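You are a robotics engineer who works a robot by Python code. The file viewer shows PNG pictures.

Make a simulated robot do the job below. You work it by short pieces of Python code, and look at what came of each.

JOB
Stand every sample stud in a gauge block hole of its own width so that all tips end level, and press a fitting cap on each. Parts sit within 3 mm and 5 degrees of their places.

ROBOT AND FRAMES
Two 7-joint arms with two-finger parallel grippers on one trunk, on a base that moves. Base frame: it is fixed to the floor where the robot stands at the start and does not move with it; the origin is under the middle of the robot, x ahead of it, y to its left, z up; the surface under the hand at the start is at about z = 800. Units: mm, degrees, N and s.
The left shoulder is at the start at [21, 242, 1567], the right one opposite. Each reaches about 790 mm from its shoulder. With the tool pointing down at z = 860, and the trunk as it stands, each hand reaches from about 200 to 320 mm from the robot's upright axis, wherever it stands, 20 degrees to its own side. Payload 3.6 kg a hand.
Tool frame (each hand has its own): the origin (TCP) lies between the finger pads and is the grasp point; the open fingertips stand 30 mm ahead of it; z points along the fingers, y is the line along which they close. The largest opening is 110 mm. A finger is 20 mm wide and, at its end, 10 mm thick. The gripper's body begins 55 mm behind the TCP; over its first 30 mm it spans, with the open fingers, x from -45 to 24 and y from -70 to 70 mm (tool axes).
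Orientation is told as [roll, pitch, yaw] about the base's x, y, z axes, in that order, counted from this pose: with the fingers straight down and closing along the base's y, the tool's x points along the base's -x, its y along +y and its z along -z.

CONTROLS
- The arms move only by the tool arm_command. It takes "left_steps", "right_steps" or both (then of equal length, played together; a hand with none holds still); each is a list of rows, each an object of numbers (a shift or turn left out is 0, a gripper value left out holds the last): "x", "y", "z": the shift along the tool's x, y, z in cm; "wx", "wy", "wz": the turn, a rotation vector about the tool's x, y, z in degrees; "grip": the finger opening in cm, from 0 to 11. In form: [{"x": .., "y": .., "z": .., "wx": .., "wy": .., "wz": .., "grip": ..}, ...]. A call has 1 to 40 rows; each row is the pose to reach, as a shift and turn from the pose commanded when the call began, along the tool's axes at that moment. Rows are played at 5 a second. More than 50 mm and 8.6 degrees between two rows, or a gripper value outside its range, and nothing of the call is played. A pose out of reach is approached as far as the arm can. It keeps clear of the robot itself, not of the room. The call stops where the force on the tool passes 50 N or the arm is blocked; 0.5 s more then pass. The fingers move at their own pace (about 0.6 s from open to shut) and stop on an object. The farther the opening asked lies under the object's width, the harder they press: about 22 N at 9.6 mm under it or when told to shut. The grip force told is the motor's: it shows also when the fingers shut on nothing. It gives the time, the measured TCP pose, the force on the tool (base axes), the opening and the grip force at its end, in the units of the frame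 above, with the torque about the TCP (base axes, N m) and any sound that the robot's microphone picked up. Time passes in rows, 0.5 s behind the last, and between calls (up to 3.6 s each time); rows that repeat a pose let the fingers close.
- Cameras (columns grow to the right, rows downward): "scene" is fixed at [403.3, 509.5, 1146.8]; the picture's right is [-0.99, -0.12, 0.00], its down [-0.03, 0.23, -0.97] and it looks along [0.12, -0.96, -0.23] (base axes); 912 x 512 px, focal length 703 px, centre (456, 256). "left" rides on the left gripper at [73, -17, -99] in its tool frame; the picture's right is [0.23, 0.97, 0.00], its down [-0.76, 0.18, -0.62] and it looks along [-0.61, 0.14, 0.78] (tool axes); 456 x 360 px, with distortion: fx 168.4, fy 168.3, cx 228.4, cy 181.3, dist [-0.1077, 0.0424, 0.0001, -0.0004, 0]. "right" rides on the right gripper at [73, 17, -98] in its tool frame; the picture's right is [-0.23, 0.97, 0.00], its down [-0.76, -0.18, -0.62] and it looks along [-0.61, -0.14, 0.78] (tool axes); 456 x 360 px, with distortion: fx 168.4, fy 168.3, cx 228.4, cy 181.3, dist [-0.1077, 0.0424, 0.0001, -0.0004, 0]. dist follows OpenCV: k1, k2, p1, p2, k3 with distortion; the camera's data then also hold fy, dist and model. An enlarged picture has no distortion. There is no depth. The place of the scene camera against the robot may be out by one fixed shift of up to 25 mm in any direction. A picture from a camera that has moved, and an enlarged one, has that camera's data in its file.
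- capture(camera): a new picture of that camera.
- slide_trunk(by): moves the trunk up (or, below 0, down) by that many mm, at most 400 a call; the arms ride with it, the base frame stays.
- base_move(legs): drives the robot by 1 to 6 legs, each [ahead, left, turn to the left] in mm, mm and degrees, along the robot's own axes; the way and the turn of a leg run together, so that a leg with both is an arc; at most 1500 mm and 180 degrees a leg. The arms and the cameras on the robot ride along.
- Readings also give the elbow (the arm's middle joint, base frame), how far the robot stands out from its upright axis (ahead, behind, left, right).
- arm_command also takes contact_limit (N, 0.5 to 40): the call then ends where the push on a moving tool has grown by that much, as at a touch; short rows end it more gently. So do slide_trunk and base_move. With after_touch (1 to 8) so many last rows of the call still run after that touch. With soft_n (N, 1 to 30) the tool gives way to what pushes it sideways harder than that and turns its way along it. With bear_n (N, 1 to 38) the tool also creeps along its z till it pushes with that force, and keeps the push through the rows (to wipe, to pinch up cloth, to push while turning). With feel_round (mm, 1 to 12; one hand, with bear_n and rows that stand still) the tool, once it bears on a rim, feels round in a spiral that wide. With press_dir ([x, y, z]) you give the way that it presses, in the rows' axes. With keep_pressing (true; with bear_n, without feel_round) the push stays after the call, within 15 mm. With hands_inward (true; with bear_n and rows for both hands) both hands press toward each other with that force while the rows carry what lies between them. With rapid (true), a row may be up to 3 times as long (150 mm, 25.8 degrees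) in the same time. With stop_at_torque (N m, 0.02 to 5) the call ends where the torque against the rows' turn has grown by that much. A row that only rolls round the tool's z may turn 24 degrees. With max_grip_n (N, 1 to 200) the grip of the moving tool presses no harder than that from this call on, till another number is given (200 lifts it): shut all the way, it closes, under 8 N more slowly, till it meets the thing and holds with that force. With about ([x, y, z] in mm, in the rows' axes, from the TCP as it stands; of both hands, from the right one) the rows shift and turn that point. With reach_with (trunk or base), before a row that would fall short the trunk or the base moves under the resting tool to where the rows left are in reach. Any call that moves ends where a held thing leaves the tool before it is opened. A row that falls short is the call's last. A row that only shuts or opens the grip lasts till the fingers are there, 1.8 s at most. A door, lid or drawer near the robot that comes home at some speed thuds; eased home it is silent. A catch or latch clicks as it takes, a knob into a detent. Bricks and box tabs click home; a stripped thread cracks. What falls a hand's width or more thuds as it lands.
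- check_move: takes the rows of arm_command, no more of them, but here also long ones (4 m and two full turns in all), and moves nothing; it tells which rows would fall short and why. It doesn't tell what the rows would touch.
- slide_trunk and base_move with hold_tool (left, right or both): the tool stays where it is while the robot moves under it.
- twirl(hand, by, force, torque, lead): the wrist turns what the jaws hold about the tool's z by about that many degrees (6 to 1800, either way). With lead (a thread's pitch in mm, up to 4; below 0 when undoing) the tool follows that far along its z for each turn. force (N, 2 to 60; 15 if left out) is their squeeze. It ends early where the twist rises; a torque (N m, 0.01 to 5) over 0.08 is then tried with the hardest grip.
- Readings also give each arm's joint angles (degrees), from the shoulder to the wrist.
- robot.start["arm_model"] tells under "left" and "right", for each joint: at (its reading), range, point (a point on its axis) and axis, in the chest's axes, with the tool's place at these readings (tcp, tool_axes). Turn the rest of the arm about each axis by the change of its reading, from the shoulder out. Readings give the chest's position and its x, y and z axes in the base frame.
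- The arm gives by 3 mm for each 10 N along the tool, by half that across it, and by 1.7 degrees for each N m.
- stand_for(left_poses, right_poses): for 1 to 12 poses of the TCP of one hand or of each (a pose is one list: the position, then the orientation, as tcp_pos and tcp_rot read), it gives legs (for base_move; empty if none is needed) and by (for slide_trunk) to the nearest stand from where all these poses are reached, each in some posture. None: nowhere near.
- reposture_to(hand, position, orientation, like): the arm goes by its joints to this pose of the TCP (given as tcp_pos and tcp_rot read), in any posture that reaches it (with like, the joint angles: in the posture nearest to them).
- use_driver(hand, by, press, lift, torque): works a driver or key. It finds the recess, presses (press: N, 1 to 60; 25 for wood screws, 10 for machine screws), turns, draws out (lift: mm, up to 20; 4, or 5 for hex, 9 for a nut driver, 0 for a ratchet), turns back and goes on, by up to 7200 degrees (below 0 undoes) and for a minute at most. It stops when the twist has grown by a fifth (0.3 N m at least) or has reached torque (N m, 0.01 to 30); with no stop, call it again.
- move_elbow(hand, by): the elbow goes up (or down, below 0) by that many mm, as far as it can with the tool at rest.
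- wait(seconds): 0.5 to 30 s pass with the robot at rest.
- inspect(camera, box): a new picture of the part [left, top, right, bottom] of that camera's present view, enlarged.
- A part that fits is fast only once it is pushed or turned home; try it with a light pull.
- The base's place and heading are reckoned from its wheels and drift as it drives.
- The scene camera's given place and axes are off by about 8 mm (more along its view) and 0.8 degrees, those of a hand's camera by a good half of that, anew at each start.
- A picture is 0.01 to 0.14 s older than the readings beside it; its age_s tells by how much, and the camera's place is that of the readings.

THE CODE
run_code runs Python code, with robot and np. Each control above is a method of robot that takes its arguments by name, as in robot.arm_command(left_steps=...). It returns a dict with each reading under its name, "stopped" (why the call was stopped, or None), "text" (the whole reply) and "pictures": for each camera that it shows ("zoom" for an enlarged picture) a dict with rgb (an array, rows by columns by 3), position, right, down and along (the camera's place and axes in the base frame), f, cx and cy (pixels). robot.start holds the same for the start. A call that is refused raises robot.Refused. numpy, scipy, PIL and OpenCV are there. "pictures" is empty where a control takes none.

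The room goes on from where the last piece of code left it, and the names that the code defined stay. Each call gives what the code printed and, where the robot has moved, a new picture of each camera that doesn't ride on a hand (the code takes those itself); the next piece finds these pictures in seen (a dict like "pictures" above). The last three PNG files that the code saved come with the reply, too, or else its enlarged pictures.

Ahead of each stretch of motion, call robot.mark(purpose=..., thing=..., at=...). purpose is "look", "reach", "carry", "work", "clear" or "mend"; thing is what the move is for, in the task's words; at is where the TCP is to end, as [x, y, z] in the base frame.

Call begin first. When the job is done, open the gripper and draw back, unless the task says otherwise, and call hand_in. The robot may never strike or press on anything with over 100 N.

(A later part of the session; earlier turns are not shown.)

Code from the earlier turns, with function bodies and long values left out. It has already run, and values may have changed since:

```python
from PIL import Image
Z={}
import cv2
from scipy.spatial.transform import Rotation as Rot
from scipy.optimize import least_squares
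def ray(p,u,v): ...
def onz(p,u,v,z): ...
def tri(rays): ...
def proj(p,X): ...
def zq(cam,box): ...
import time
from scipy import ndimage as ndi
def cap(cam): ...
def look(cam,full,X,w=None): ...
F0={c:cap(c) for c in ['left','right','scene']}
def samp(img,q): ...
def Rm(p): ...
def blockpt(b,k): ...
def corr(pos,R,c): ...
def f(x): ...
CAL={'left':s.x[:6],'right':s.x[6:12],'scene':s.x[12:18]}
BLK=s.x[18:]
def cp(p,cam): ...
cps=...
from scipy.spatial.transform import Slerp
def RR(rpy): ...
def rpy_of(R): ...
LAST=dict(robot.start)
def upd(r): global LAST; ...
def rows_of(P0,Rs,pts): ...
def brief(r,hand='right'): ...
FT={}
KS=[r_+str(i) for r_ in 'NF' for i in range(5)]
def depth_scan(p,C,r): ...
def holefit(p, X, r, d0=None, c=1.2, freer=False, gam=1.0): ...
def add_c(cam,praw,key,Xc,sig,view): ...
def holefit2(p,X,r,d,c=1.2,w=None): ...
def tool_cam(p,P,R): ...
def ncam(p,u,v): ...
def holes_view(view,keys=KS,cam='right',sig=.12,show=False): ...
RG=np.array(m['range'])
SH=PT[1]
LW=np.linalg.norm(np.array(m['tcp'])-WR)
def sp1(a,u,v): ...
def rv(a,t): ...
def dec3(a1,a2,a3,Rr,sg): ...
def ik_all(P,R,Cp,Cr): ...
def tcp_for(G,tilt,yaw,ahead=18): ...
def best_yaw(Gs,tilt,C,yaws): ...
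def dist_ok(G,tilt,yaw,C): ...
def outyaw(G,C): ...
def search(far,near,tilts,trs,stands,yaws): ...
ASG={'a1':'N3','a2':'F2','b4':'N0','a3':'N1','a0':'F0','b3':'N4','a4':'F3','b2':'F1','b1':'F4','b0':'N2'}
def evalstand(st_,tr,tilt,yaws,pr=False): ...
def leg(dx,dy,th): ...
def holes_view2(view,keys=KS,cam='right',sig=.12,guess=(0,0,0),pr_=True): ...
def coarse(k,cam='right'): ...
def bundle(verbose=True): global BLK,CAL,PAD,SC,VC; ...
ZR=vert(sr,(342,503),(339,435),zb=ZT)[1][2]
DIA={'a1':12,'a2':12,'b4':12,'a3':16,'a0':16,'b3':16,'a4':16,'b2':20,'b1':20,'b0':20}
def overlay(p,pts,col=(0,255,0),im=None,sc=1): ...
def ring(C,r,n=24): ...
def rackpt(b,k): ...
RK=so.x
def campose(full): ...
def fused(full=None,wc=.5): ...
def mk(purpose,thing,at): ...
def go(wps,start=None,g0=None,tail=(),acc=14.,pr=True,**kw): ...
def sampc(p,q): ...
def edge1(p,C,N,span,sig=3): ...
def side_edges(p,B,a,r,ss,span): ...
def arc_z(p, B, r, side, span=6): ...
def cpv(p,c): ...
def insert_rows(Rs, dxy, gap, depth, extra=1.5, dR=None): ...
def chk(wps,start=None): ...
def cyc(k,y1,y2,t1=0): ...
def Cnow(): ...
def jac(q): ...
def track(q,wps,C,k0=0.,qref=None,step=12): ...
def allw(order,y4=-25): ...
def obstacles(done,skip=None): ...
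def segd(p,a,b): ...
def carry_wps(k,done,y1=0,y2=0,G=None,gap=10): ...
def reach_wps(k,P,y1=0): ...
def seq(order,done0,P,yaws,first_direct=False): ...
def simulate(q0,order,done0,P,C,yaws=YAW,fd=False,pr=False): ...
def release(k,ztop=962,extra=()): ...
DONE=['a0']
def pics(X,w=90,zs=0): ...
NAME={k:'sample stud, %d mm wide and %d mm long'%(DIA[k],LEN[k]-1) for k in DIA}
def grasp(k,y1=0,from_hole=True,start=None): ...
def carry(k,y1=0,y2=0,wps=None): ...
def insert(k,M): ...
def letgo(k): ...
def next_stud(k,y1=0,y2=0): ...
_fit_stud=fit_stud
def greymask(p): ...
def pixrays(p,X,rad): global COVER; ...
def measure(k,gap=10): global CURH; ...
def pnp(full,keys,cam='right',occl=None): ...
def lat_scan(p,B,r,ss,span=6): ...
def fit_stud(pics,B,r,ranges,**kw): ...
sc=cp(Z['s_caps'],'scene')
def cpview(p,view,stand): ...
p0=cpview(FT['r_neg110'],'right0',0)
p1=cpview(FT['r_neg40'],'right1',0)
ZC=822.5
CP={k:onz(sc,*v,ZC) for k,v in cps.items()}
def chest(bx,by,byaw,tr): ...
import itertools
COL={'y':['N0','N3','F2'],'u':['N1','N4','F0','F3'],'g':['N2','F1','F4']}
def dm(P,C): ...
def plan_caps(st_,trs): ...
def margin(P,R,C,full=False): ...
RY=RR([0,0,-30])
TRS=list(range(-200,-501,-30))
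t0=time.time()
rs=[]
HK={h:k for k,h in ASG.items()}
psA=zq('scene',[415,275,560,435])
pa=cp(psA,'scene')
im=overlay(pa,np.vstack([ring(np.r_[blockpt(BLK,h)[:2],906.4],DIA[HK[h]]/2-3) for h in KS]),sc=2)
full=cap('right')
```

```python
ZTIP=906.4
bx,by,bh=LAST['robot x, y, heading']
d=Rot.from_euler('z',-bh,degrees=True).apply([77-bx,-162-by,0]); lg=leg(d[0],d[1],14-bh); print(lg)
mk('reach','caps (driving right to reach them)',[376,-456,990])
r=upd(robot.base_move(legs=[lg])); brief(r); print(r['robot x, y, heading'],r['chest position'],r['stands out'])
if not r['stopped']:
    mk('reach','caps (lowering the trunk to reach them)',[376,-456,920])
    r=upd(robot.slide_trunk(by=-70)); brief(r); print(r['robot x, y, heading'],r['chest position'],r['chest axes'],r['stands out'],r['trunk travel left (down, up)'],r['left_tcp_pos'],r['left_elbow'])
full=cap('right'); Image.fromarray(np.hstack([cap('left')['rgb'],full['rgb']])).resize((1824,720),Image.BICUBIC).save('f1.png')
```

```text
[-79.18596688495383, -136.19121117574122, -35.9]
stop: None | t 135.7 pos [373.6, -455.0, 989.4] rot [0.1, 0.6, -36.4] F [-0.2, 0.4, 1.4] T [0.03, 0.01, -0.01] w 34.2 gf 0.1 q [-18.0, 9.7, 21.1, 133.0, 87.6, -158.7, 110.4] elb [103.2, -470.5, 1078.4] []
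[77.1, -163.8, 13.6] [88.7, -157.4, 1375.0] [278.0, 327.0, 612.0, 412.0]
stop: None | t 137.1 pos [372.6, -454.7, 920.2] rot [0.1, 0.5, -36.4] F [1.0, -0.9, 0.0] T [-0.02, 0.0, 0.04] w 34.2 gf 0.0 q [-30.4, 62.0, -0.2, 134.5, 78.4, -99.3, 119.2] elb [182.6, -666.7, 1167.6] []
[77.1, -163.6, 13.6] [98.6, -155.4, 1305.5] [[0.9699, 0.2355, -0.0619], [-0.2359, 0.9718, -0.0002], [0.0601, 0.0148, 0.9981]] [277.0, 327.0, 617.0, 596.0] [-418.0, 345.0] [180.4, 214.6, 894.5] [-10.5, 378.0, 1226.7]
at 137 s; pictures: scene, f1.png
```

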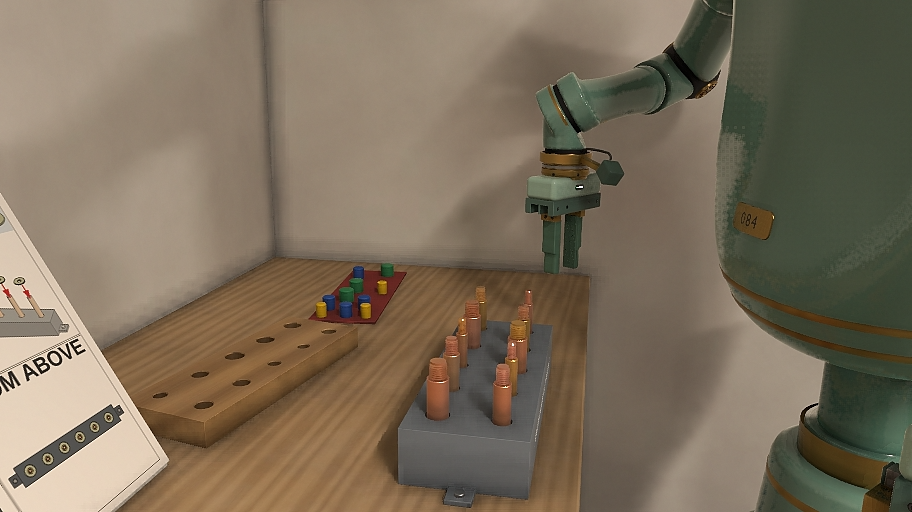

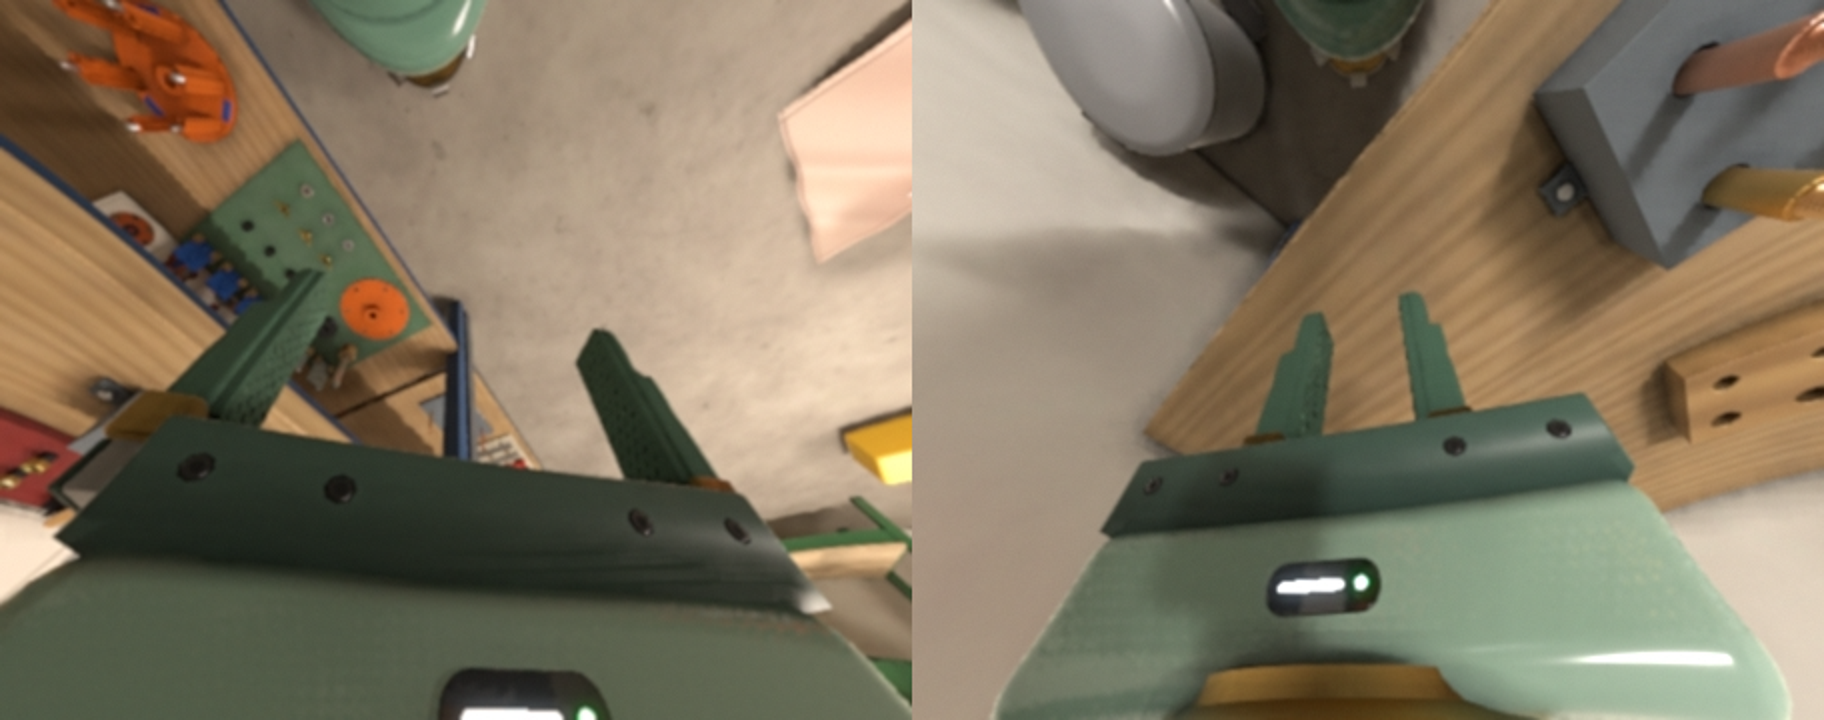

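```python
FA=full; fc=cp(FA,'right')
pA=look('right',fc,np.r_[blockpt(BLK,'N0')[:2],860],w=100); pB=look('right',fc,np.r_[blockpt(BLK,'F0')[:2],860],w=100); pC=look('right',fc,np.r_[rackpt(RK,'a0'),ZR],w=90)
ims=[]
for p_,pts in [(pA,ring(blockpt(BLK,'N0')+[0,0,1.2],7.45)),(pB,ring(blockpt(BLK,'F0')+[0,0,1.2],9.45)),(pC,np.vstack([ring(np.r_[rackpt(RK,k),ZR],DIA[k]/2+1.8) for k in ['a0','b0','a1']]))]:
    ims.append(overlay(cp(p_,'right'),pts,sc=1.33))
Image.fromarray(np.hstack(ims)).save('a.png')
C=Cnow()
def capcyc(k,h,y1,y2):
    c=CP[k]; H=blockpt(BLK,h)
    return [dict(p=[c[0],c[1],875],R=RR([0,0,y1])),dict(p=[c[0],c[1],838]),dict(p=[c[0],c[1],900]),dict(p=[H[0]+80,H[1]-60,958],R=RR([0,0,y2])),dict(p=[H[0],H[1],955]),dict(p=[H[0],H[1],922]),dict(p=[H[0],H[1],958]),dict(p=[H[0]+80,H[1]-60,958])]
W=capcyc('y1','N0',0,-30)+capcyc('u2','N1',0,-30)+capcyc('u1','F0',0,-30)
qe,log,w=track(LAST['right_joint angles'],[dict(p=[430,-457,915],R=RR([0,0,-30])),dict(p=[500,-460,905])]+W,C,step=20)
for l in log[:19]: print(l)
print(w)
```

```text
(array([ -13.,   61.,   -9.,  124.,   83., -102.,  110.]), array([ 222., -653., 1149.]))
(array([   4.,   55.,  -16.,  109.,   86., -108.,  103.]), array([ 261., -622., 1119.]))
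(array([  36.,   37.,  -25.,   63.,   76., -105.,   49.]), array([ 372., -519., 1102.]))
(array([ 37.,  34., -26.,  55.,  71., -97.,  42.]), array([ 375., -504., 1096.]))
(array([  36.,   38.,  -24.,   68.,   80., -111.,   53.]), array([ 372., -527., 1107.]))
(array([  22.,   48.,  -31.,  119.,   98., -128.,  132.]), array([ 316., -579., 1104.]))
(array([  22.,   44.,  -44.,  131.,   96., -135.,  154.]), array([ 314., -560., 1085.]))
(array([  16.,   41.,  -42.,  127.,   87., -130.,  146.]), array([ 292., -554., 1068.]))
(array([  22.,   44.,  -43.,  132.,   97., -136.,  155.]), array([ 314., -559., 1085.]))
(array([  21.,   47.,  -31.,  119.,   98., -129.,  133.]), array([ 315., -578., 1101.]))
(array([  43.,   32.,  -24.,   50.,   71., -102.,   41.]), array([ 400., -491., 1114.]))
(array([ 45.,  29., -26.,  39.,  66., -92.,  33.]), array([ 407., -472., 1114.]))
(array([  43.,   33.,  -22.,   56.,   74., -109.,   46.]), array([ 397., -498., 1116.]))
(array([  27.,   37.,  -36.,  116.,   99., -139.,  143.]), array([ 337., -527., 1077.]))
(array([  28.,   33.,  -50.,  126.,   99., -143.,  164.]), array([ 337., -503., 1064.]))
(array([  21.,   30.,  -46.,  122.,   89., -139.,  154.]), array([ 308., -496., 1044.]))
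(array([  28.,   33.,  -49.,  126.,  101., -145.,  165.]), array([ 336., -501., 1063.]))
(array([  26.,   36.,  -34.,  116.,   99., -141.,  143.]), array([ 333., -523., 1072.]))
(array([  37.,   34.,  -16.,   56.,   70., -105.,   39.]), array([ 379., -511., 1103.]))
6.845689568259246
at 137 s; pictures: a.png
```

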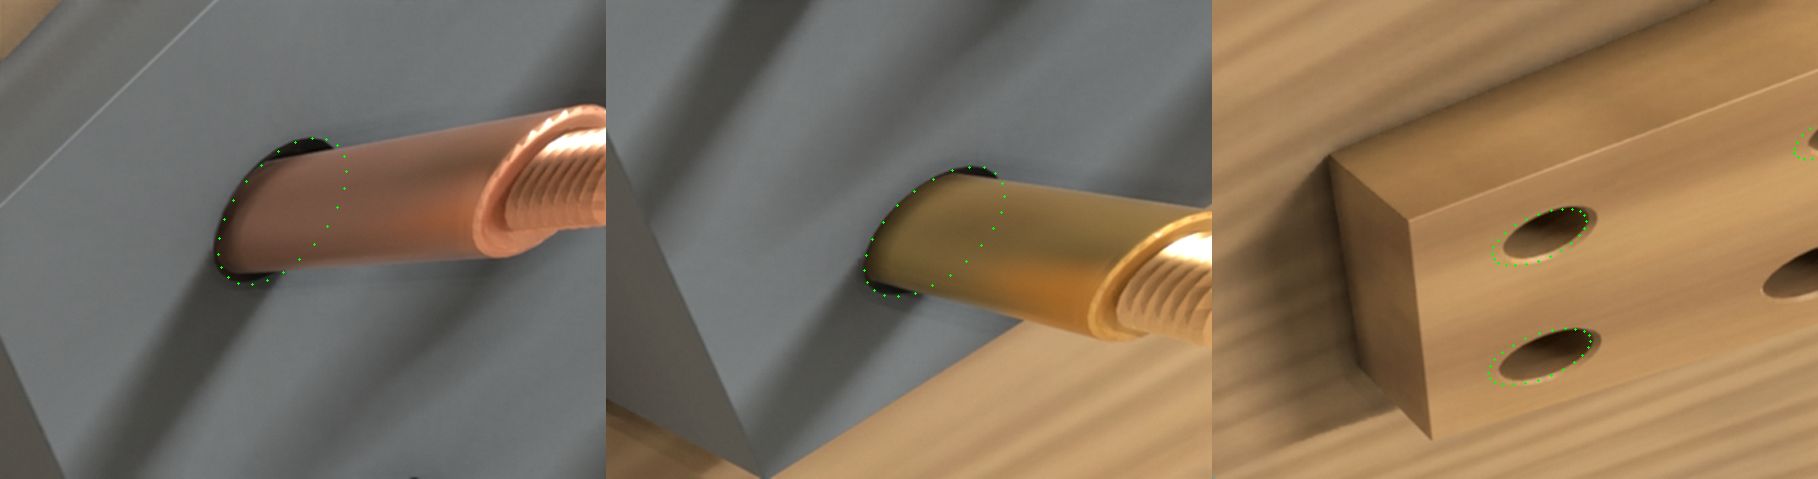

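```python
from scipy.spatial import ConvexHull
CD={'y':15.2,'u':19.2,'g':23.2}; CH=19.; CC=1.3
def cap_pts(R_,H_,n=72):
    return np.vstack([ring([0,0,0],R_,n),ring([0,0,H_-CC],R_,n),ring([0,0,H_],R_-CC,n)])
def colscore(v,c):
    R_,G_,B_=v[...,0],v[...,1],v[...,2]; S=R_+G_+B_+30
    return {'y':(np.minimum(G_*1.15,R_)-B_)/S*2.6,'u':(B_-np.maximum(R_,G_))/S*3.6,'g':(G_-R_)/S*2.6}[c]
def finger_hit(o,X,fing):
    if fing is None: return np.zeros(len(X),bool)
    P,R,w=fing; t=np.linspace(0,1,60)[None,:,None]; d=(o-X); d=d/np.linalg.norm(d,axis=1)[:,None]*70
    q=(X[:,None]+d[:,None]*t-P)@R; th=np.where(q[...,2]<4,17,11.5)
    return ((np.abs(q[...,0])<11)&(np.abs(q[...,1])>w/2-.2)&(np.abs(q[...,1])<w/2+th)&(q[...,2]<31)).any(1)
def fit_cap(pics,B,c,fing=None,sig=(5,5,1),free=False,spans=(3,1.5,.7,.5),A=np.eye(3),others=()):
    x0=np.r_[B,CD[c]/2,CH]; x=x0.copy(); sg=np.r_[sig,(1,2) if free else (.02,.02)]
    for sp in spans:
        D=[]
        for p in pics:
            M_=cap_pts(x[3],x[4]); q=proj(p,x[:3]+M_@A.T); hv=ConvexHull(q).vertices; seg=[]
            for a_,b_ in zip(hv,np.roll(hv,-1)):
                L=np.linalg.norm(q[b_]-q[a_]); n=max(1,int(L/4)); tv=(q[b_]-q[a_])/L
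                for t in (np.arange(n)+.5)/n: seg.append((a_,b_,t,tv[1],-tv[0]))
            seg=np.array(seg); ia,ib,t,N=seg[:,0].astype(int),seg[:,1].astype(int),seg[:,2:3],seg[:,3:]
            X=x[:3]+(M_[ia]*(1-t)+M_[ib]*t)@A.T; q0=proj(p,X); pxmm=p['f']/((x[:3]-p['position'])@p['along'])
            s=np.linspace(-sp-.6,sp+.6,61)*pxmm; qq=q0[:,None]+N[:,None]*s[None,:,None]
            rgb=np.stack([samp(p['rgb'][...,i].astype(np.float32),qq) for i in range(3)],-1); v=colscore(rgb,c)
            g=-ndi.gaussian_filter1d(v,max(1,.12*pxmm/(s[1]-s[0])),axis=1,order=1,mode='nearest')
            gi=np.linalg.norm(ndi.gaussian_filter1d(rgb,max(1,.12*pxmm/(s[1]-s[0])),axis=1,order=1,mode='nearest'),axis=2)
            g=np.sqrt(np.maximum(g,0)*gi); g[:,np.abs(s)>sp*pxmm]=0; i=np.argmax(g,1); n=np.arange(len(i))
            wgt=g*(np.abs(s[None]-s[i][:,None])<.3*pxmm); off=(wgt**2*s).sum(1)/np.maximum((wgt**2).sum(1),1e-12)
            k=int(.5*pxmm/(s[1]-s[0])); vin=v[n,np.clip(i-k,0,60)]; vout=v[n,np.clip(i+k,0,60)]
            ok=(vin-vout>.18)&(vin>.35)&~finger_hit(p['position'],X,fing)
            H_,W_=p['rgb'].shape[:2]; ok&=(q0[:,0]>8)&(q0[:,0]<W_-8)&(q0[:,1]>8)&(q0[:,1]<H_-8)
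            D.append((p,ia[ok],ib[ok],t[ok],N[ok],(q0+N*off[:,None])[ok],pxmm))
        def f(x):
            M_=cap_pts(x[3],x[4])@A.T+x[:3]
            return np.concatenate([((proj(p,M_[ia]*(1-t)+M_[ib]*t)-E)*N).sum(1)/pxmm/.15/np.sqrt(max(len(ia),20)/20) for p,ia,ib,t,N,E,pxmm in D]+[(x-x0)/sg])
        so=least_squares(f,x,loss='soft_l1',f_scale=.6); x=so.x
    sd=np.sqrt(np.diag(np.linalg.inv(so.jac.T@so.jac)))
    return x,sd[:3],[d[5] for d in D]
def draw2(p,E,extra=None,sc=1):
    im=np.ascontiguousarray(cv2.resize(p['rgb'],None,fx=sc,fy=sc,interpolation=cv2.INTER_CUBIC))
    for q in E: cv2.circle(im,(int(round((q[0]+.5)*sc-.5)),int(round((q[1]+.5)*sc-.5))),1,(255,255,255),-1)
    return im if extra is None else overlay(p,extra,col=(255,0,255),im=im,sc=sc)
ZM=804.4
ps=cp(look('scene',cp(F0['scene'],'scene'),[690,-540,815]),'scene'); Eall=[]
for k in CP:
    x,sd,E=fit_cap([ps],np.r_[CP[k][:2],ZM],k[0],sig=(5,8,.02),free=True); print(k,x,len(E[0])); Eall+=list(E[0])
Image.fromarray(draw2(ps,Eall,sc=1.5)).save('a.png')
def clearance(k,yaw,left,margin_=5):
    r=CD[k[0]]/2; A=Rot.from_euler('z',yaw,degrees=True).as_matrix()[:2,:2]; m_=99
    for j in left:
        if j==k: continue
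        q=A.T@(CP[j][:2]-CP[k][:2]); dx=max(abs(q[0])-10,0); dy=max(abs(q[1])-(r+margin_+10.5),0); m_=min(m_,np.hypot(dx,dy)-CD[j[0]]/2)
    return round(m_,1)
left=list(CP)
for k in ['y1','u2','u1']:
    print(k,{y:float(clearance(k,y,left)) for y in range(-45,61,15)}); left.remove(k)
```

```text
g0 [ 672.42 -690.19  804.4    11.38   19.66] 74
g1 [ 701.   -586.14  804.4    11.44   19.73] 37
g2 [ 703.55 -539.61  804.4    13.09   17.09] 33
u0 [ 719.82 -671.49  804.4     9.51   17.67] 80
u1 [ 665.27 -498.35  804.4     9.5    19.72] 62
u2 [ 683.28 -460.6   804.4     9.49   19.81] 89
y0 [ 656.6  -582.38  804.4     7.56   19.77] 106
y1 [ 653.66 -461.2   804.4     7.64   19.64] 108
y2 [ 719.01 -454.93  804.4     7.54   19.67] 108
u3 [ 718.27 -490.28  804.4     9.48   19.72] 79
y1 {-45: 2.2, -30: 6.8, -15: 5.9, 0: 5.5, 15: 7.2, 30: 6.0, 45: 1.0, 60: -4.2}
u2 {-45: 3.7, -30: 6.6, -15: 5.9, 0: 5.0, 15: 8.6, 30: 8.5, 45: 10.2, 60: 6.6}
u1 {-45: 18.6, -30: 23.1, -15: 23.0, 0: 16.9, 15: 12.5, 30: 11.5, 45: 13.2, 60: 12.2}
at 137 s; pictures: a.png
```

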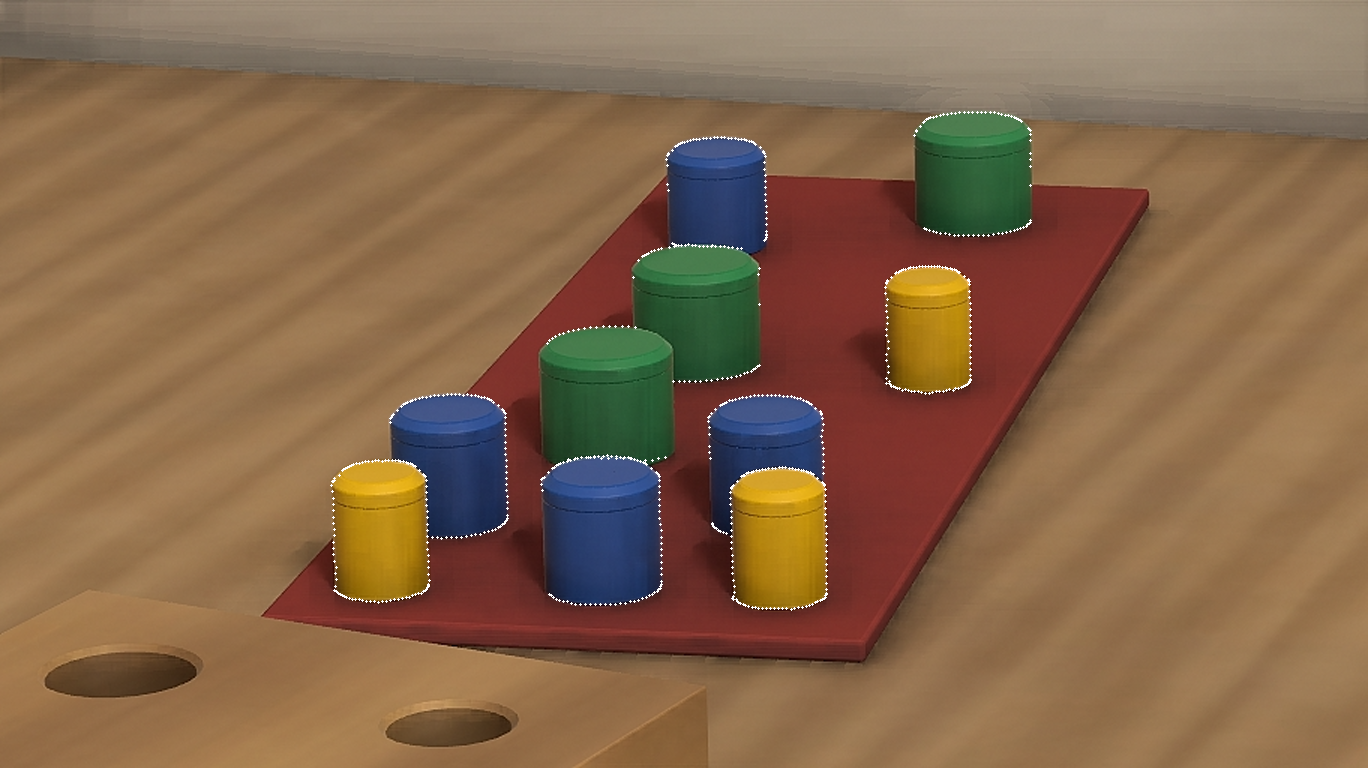

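```python
CD={'y':15.1,'u':19.0,'g':22.85}; CH=19.7
for k in CP:
    x,sd,E=fit_cap([ps],np.r_[CP[k][:2]+[-.5,1.5],ZM],k[0],sig=(5,8,.02)); CP[k]=x[:3]; print(k,x[:3])
CN={'y':'yellow cap','u':'blue cap','g':'green cap'}
def to_cap(k,yaw,lead=()):
    c=CP[k]; P0,Rs=fused(); R=RR([0,0,yaw]); last=np.array(lead[-1]['p']) if lead else P0
    u=(c-last)[:2]; u/=np.linalg.norm(u)
    w=list(lead)+[dict(p=np.r_[c[:2]-u*25,882],R=R,g=CD[k[0]]+10,b=22),dict(p=np.r_[c[:2],863],v=22)]
    t=chk(w+[dict(p=np.r_[c[:2],837])],start=(P0,Rs))
    if 'every row' not in t: print(t); return None
    mk('reach',CN[k[0]],np.r_[c[:2],838]); return go(w,start=(P0,Rs),acc=11)
def see_cap(k,show=True):
    full=cap('right'); Pc,Rc=campose(full); fc=cp(full,'right'); ph=cp(look('right',fc,CP[k]+[0,0,10]),'right'); pS=cp(look('scene',cp(F0['scene'],'scene'),CP[k]+[0,0,25]),'scene')
    x,sd,E=fit_cap([ph],CP[k],k[0],fing=(Pc,Rc,LAST['right_gripper_width']),sig=(6,6,.8),spans=(5,2.5,1,.6,.5))
    print(k,'hand view',x[:3],'diff',x[:3]-CP[k],'sd',sd,len(E[0]),'in tool',Rc.T@(x[:3]-Pc))
    if show: Image.fromarray(np.hstack([draw2(ph,E[0],sc=1.4223)[:512],pS['rgb'][:,130:782]])).save('a.png')
    return x[:3],full
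r=to_cap('y1',15)
if r: Xc,full=see_cap('y1')
```

```text
g0 [ 672.43 -690.11  804.4 ]
g1 [ 701.02 -586.16  804.4 ]
g2 [ 702.59 -532.11  804.4 ]
u0 [ 717.85 -664.13  804.4 ]
u1 [ 665.28 -498.38  804.4 ]
u2 [ 683.34 -460.77  804.4 ]
y0 [ 656.61 -582.49  804.4 ]
y1 [ 653.62 -461.11  804.4 ]
y2 [ 719.   -454.88  804.4 ]
u3 [ 718.3 -490.3  804.4]
stop: None | t 140.4 pos [653.8, -462.5, 862.4] rot [-0.1, 0.1, 15.0] F [-0.1, -0.2, 0.1] T [-0.01, 0.03, -0.01] w 26.1 gf 0.2 q [36.1, 36.1, -25.8, 61.4, 75.0, -102.4, 31.9] elb [373.2, -515.6, 1099.1] []
y1 hand view [ 654.98 -460.86  804.73] diff [1.36 0.24 0.33] sd [0.32 0.05 0.58] 96 in tool [-0.8   0.79 57.32]
at 140 s; pictures: scene, a.png
```

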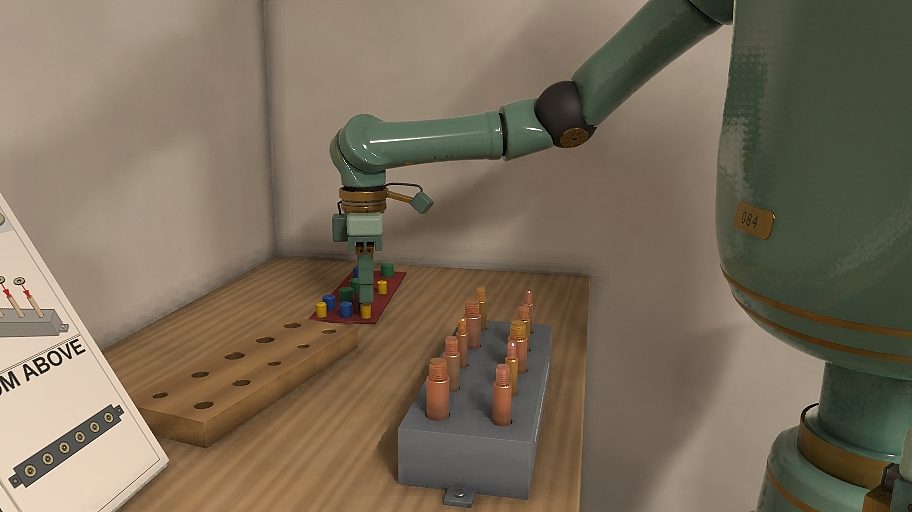

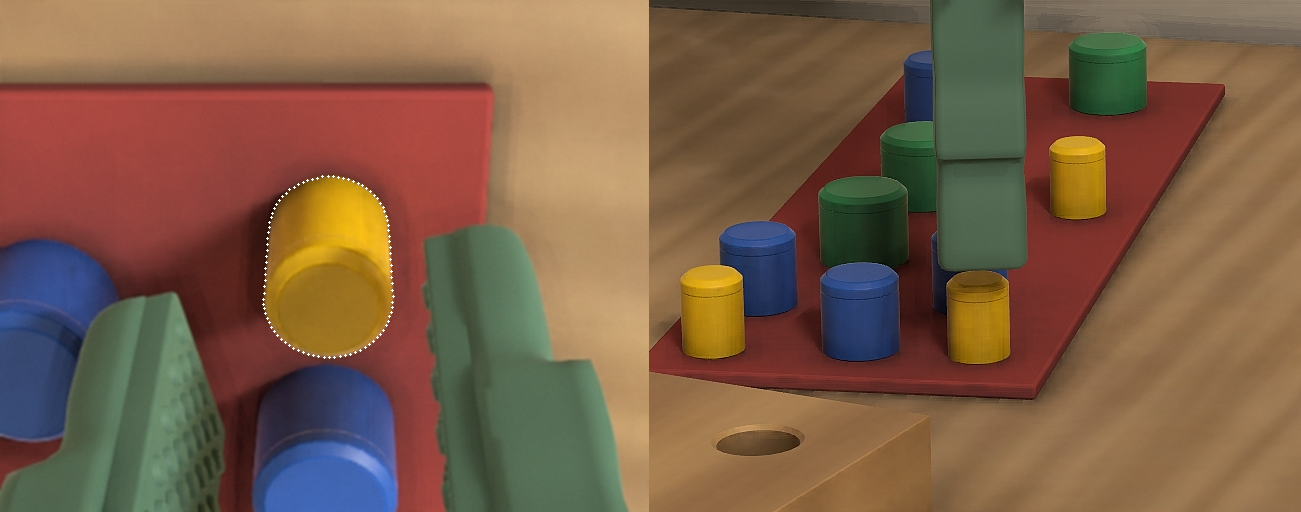

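```python
for k in ['u2','u1','y2','u3']: see_cap(k,False)
def grip_cap(k,Xc,full):
    Pc,Rc=campose(full); Pf,Rf=fused(full); yaw=rpy_of(Rf)[2]; G=Xc+[0,0,34]
    r=go([dict(p=np.r_[G[:2],Pc[2]-6],R=RR([0,0,yaw]),b=3,v=12),dict(p=G,v=12)],start=(Pc,Rf),acc=7,tail=[dict(grip=(CD[k[0]]-11)/10)])
    return r
def carry_cap(k,h,yaw,via=None):
    P0,Rs=fused(); H=blockpt(BLK,h); u=(H-P0)[:2]; D=np.linalg.norm(u); u/=D; R=RR([0,0,yaw])
    w=[dict(p=P0+[0,0,50],b=22,v=28)]+(via or [dict(p=np.r_[P0[:2]+u*min(110,D*.45),958],b=45)])+[dict(p=np.r_[H[:2]-u*12,960],R=R,b=10),dict(p=np.r_[H[:2],ZTIP+7+34],v=20)]
    t=chk(w+[dict(p=np.r_[H[:2],918])],start=(P0,Rs))
    if 'every row' not in t: print(t); return None
    mk('carry',CN[k[0]]+', onto a stud of its width',np.r_[H[:2],ZTIP+7+34]); return go(w,start=(P0,Rs),acc=11)
r=grip_cap('y1',Xc,full)
full2=cap('right'); Pc,Rc=campose(full2); ph=cp(look('right',cp(full2,'right'),Pc+Rc@[0,0,25]),'right')
x,sd,E=fit_cap([ph],Pc+Rc@[0,0,34],'y',fing=(Pc,Rc,r['right_gripper_width']),sig=(3,1,.8)); print('held',Rc.T@(x[:3]-Pc),sd)
Image.fromarray(draw2(ph,E[0],sc=2)).save('b.png')
if abs(r['right_gripper_width']-14)<1.2:
    r=carry_cap('y1','N0',35)
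    full,pw,ps=pics(np.r_[blockpt(BLK,'N0')[:2],912],w=76)
```

```text
u2 hand view [ 684.66 -460.48  804.75] diff [1.32 0.29 0.35] sd [0.39 0.06 0.52] 77 in tool [-29.56  -6.55  57.25]
u1 hand view [ 666.69 -498.03  804.85] diff [1.41 0.36 0.45] sd [0.3  0.16 0.52] 45 in tool [ -2.45 -38.14  57.16]
y2 hand view [ 720.72 -454.54  804.01] diff [ 1.72  0.34 -0.39] sd [0.54 0.06 0.56] 102 in tool [-65.92 -10.18  57.93]
u3 hand view [ 718.3 -490.3  804.4] diff [0. 0. 0.] sd [6.  6.  0.8] 0 in tool [-54.29 -44.09  57.52]
stop: None | t 142.1 pos [655.3, -461.3, 838.4] rot [0.4, 0.0, 15.1] F [-0.5, 0.9, 0.2] T [0.02, 0.01, 0.0] w 14.2 gf 22.4 q [36.8, 34.1, -26.4, 55.7, 72.2, -97.2, 27.3] elb [376.0, -505.8, 1096.4] []
held [-0.28  0.   34.02] [0.28 0.08 0.44]
stop: None | t 145.1 pos [411.1, -292.7, 946.3] rot [-0.3, 0.4, 34.9] F [-0.3, 0.0, -0.1] T [0.0, 0.0, 0.01] w 14.2 gf 21.5 q [20.9, 43.2, -44.6, 130.6, 94.3, -134.3, 88.5] elb [309.0, -556.4, 1082.3] []
at 145 s; pictures: scene, b.png, a.png
```

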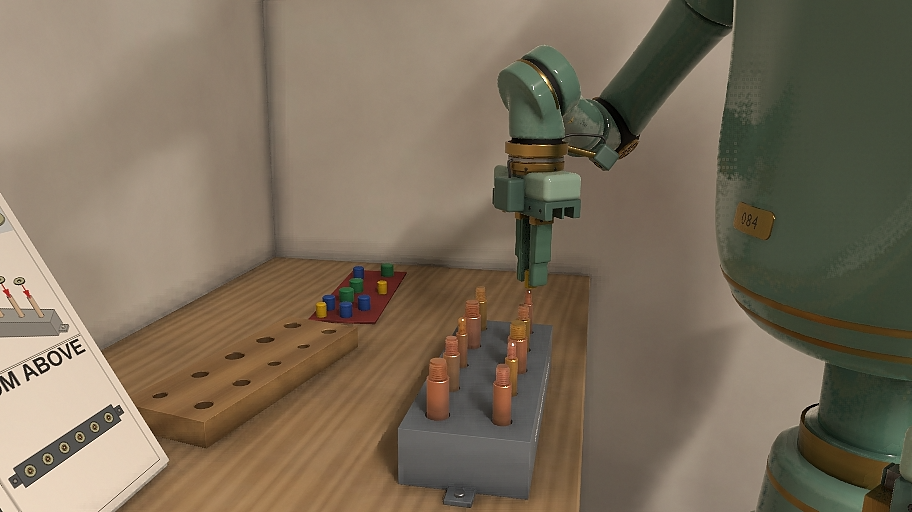

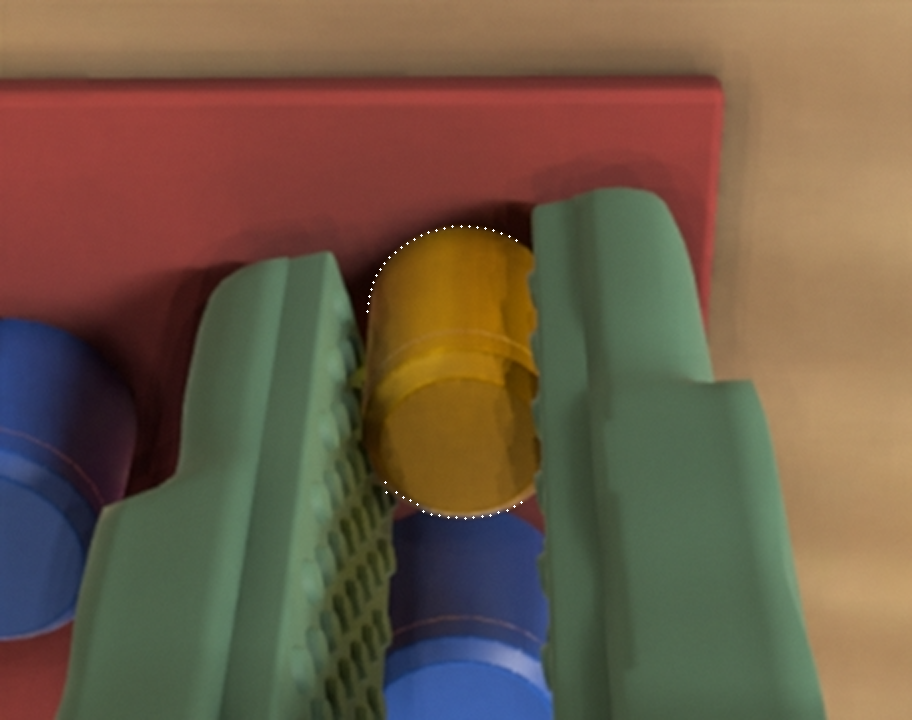

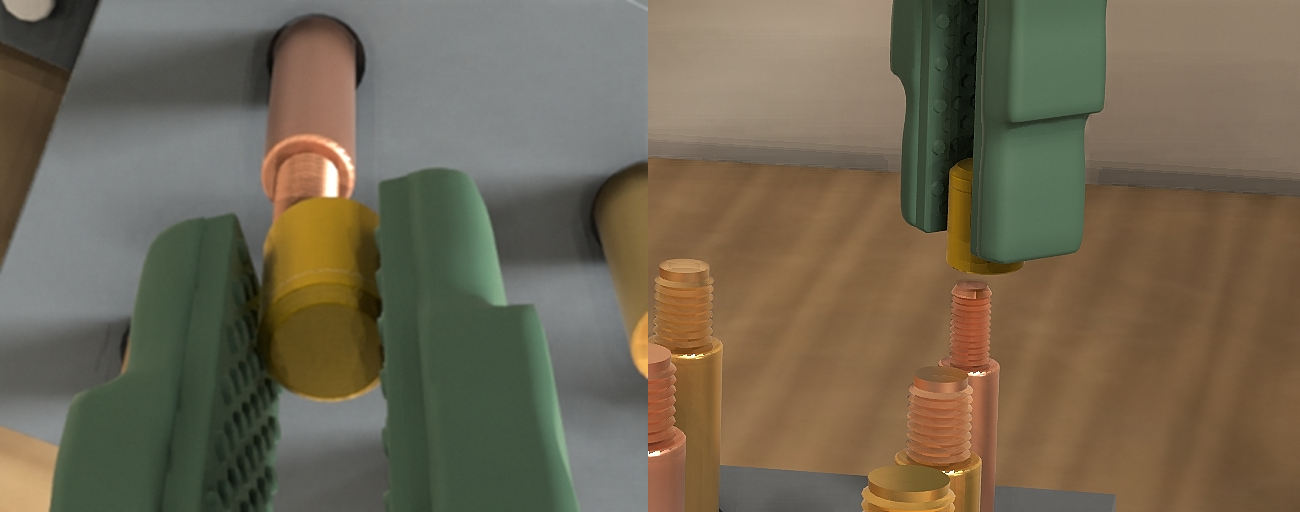

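```python
TDX={'N0':.15,'N1':.35,'N2':.15,'N3':-.4,'N4':.3,'F0':0,'F1':0,'F2':-.15,'F3':-.35,'F4':-.1}
def tipw(h): return np.r_[blockpt(BLK,h)[:2]+[TDX[h],0],ZTIP]
def cap_measure(k,h):
    c=k[0]; T=tipw(h); r=DIA[HK[h]]/2; full=cap('right'); Pc,Rc=campose(full); Pf,Rf=fused(full); w=LAST['right_gripper_width']
    ph=cp(look('right',cp(full,'right'),T+[0,0,-4]),'right'); pS=cp(look('scene',cp(F0['scene'],'scene'),T+[0,0,5]),'scene')
    xh,sdh,Eh=fit_cap([ph],Pc+Rc@[0,0,34],c,fing=(Pc,Rc,w),sig=(2,2,1))
    S0_=np.r_[T[:2],ZTIP-22]; n,o=lat_scan(ph,S0_,r,np.linspace(-20,0,20),span=5); S0_[:2]+=n*o
    Sh,ln,rb,e,Es=_fit_stud([ph],S0_,r,[(-22,-1)],lean_sig=.05,spans=(.8,.5))
    nh=np.cross([0,0,1],Sh-ph['position'])[:2]; nh/=np.linalg.norm(nh); lh=nh@(xh[:2]-Sh[:2])
    g0=np.r_[T[:2]+(xh[:2]-Sh[:2]),xh[2]]
    for it in range(2):
        sh=g0-xh[:3]; xs,sds,E2=fit_cap([pS],g0,c,fing=(Pc+sh,Rc,w),sig=(3,.3,2),spans=(2.5,1.2,.6,.5) if it==0 else (.6,.5))
        ns=np.cross([0,0,1],T-pS['position'])[:2]; ns/=np.linalg.norm(ns); ls=ns@(xs[:2]-T[:2])
        d=np.linalg.solve(np.array([nh,ns]),[lh,ls]); g0=np.r_[T[:2]+d,xs[2]]
    print(k,h,'in tool',Rc.T@(xh[:3]-Pc),'| stud seen at',(Sh-T)[:2],'rb',rb,e,'| offset',d,'hand only',xh[:2]-Sh[:2],'gap',round(xs[2]-ZTIP,2),round(xh[2]-ZTIP,2),'sd',sds,len(E2[0]),'rpy',rpy_of(Rf))
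    a=draw2(ph,Eh[0],np.array([e for e,_ in Es[0]]),sc=1.4223)[:512]; b=draw2(pS,E2[0],ring(T,r-3))[106:406,306:606]
    Image.fromarray(np.hstack([a,cv2.resize(b,(512,512),interpolation=cv2.INTER_CUBIC)])).save('a.png')
    return dict(d=d,gap=xs[2]-ZTIP,R=Rf,P=Pf,T=T)
M=cap_measure('y1','N0')
```

```text
y1 N0 in tool [-1.7  -0.5  36.48] | stud seen at [-0.12 -2.36] rb [-0.07] [0.02 0.08] | offset [-2.25  2.24] hand only [-0.06  2.94] gap 5.43 3.4 sd [0.07 0.3  0.1 ] 71 rpy [-0.28  0.36 34.9 ]
at 145 s; pictures: a.png
```

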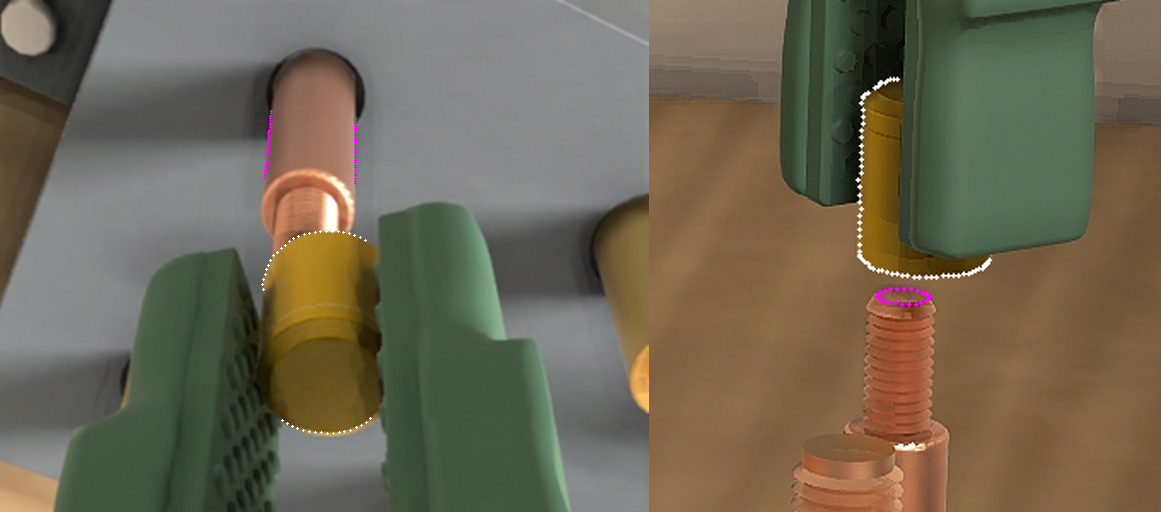

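```python
M['d']=np.array([-2.55,2.05])
def cap_rows(M,depth,fast=3.,slow_from=99):
    Rs=M['R']; Rt=RR([0,0,rpy_of(Rs)[2]]); off=(Rs-Rt)@[0,0,34]; dxy=-M['d']+off[:2]
    zs=[min(1,M['gap']-2),max(M['gap']-2.5,1.2)]; fs=[.6,1]; z=zs[-1]; tot=M['gap']+depth
    while z<tot-1e-6:
        z=min(z+(fast if (z>M['gap']+1 and z<M['gap']+slow_from) else 1.5),tot); zs.append(z); fs.append(1)
    return rows_of(np.zeros(3),Rs,[(np.r_[dxy*f,-z],Rt if f==1 else Slerp([0,1],Rot.from_matrix([Rs,Rt]))(f).as_matrix(),None) for z,f in zip(zs,fs)])
mk('work','yellow cap, pressed onto its stud',M['T']+[0,0,17])
r=upd(robot.arm_command(right_steps=cap_rows(M,17,fast=2.),contact_limit=5)); brief(r)
print('on by',M['P'][2]-fused()[0][2]-M['gap'])
full,pw,ps=pics(M['T']+[0,0,-5],w=76)
```

```text
stop: stopped in row 13 (right hand): the force on the tool changed by as much as was asked; the commanded pose now lies on the row's line, as far along as the tool got | t 148.4 pos [414.0, -295.9, 925.3] rot [-0.1, -0.1, 34.9] F [-1.1, 0.4, 0.5] T [0.0, 0.09, -0.01] w 14.2 gf 22.4 q [17.1, 42.3, -42.7, 128.0, 87.4, -129.3, 81.5] elb [296.0, -557.0, 1069.2] [('heard', 'snap')]
on by 15.484038039078882
at 148 s; pictures: scene, a.png
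```

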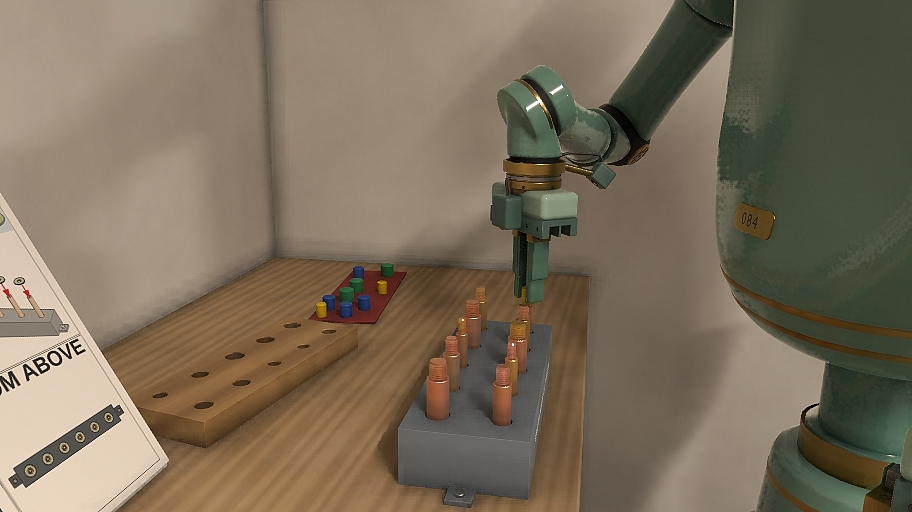

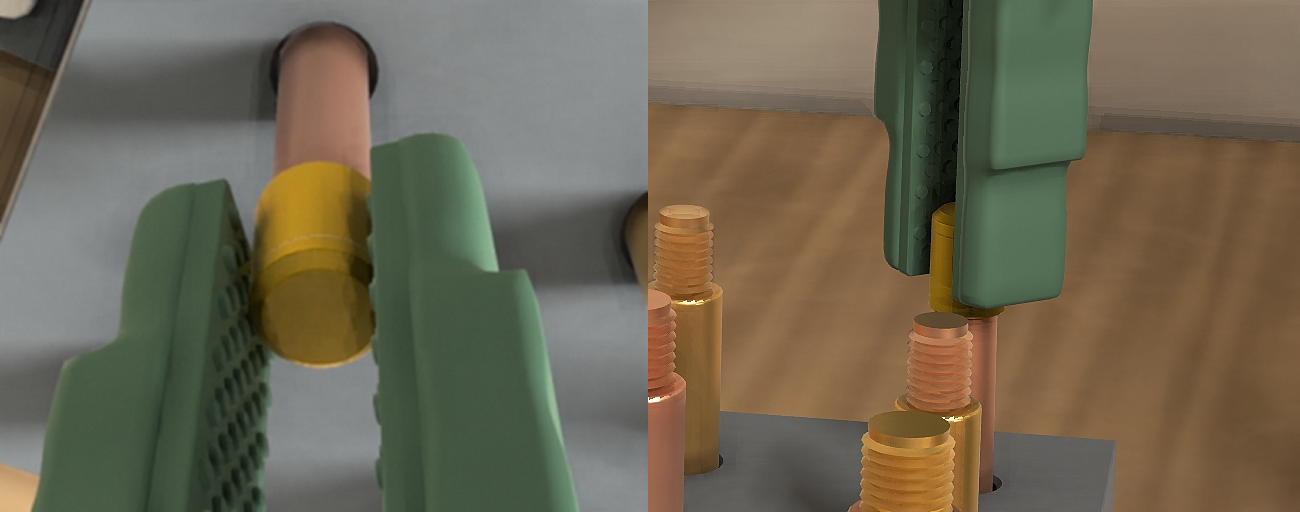

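```python
def cap_z(k,h,fing=True):
    T=tipw(h); pS=cp(look('scene',cp(F0['scene'],'scene'),T+[0,0,-5]),'scene'); Pf,Rf=fused()
    xs,sds,E2=fit_cap([pS],T+[0,0,-16],k[0],fing=(np.r_[T[:2],T[2]+18],Rf,LAST['right_gripper_width']) if fing else None,sig=(2,.1,3),spans=(4,2,.8,.5)); return xs[:3]-T,pS,E2[0]
z1,pS1,_=cap_z('y1','N0'); print(z1)
r=upd(robot.arm_command(right_steps=[dict(z=.1*i) for i in (1,2,3,4,5,6)],contact_limit=12)); brief(r)
z2,pS2,_=cap_z('y1','N0'); print(z2)
h2=look('right',cp(cap('right'),'right'),M['T']+[0,0,-25])
r=upd(robot.arm_command(right_steps=[dict(z=-.25),dict(z=-.5)])); brief(r)
z3,pS3,_=cap_z('y1','N0'); print(z3)
h3=look('right',cp(cap('right'),'right'),M['T']+[0,0,-25])
Image.fromarray(np.vstack([np.hstack([p_['rgb'][60:512,320:624] for p_ in (pS1,pS2,pS3)]),np.hstack([h2['rgb'],h3['rgb']])])).resize((1368,1218),Image.BICUBIC).save('a.png')
```

```text
[  0.53  -0.   -15.17]
stop: stopped in row 6 (right hand): the force on the tool changed by as much as was asked; the commanded pose now lies on the row's line, as far along as the tool got | t 150.2 pos [413.8, -296.1, 925.2] rot [-0.1, -0.2, 34.9] F [-0.2, 0.6, 0.8] T [-0.01, 0.05, 0.0] w 14.2 gf 22.0 q [17.0, 42.4, -42.7, 128.0, 87.2, -129.0, 81.4] elb [301.6, -557.4, 1071.1] []
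[  0.52  -0.   -15.15]
stop: None | t 151.0 pos [412.7, -295.9, 929.8] rot [0.0, -0.2, 34.9] F [-0.4, 0.1, -0.4] T [0.11, 0.07, 0.0] w 14.2 gf 22.1 q [17.6, 42.9, -42.9, 128.8, 88.5, -129.7, 82.4] elb [297.7, -558.1, 1071.4] []
[  0.37  -0.   -10.71]
at 151 s; pictures: scene, a.png
```

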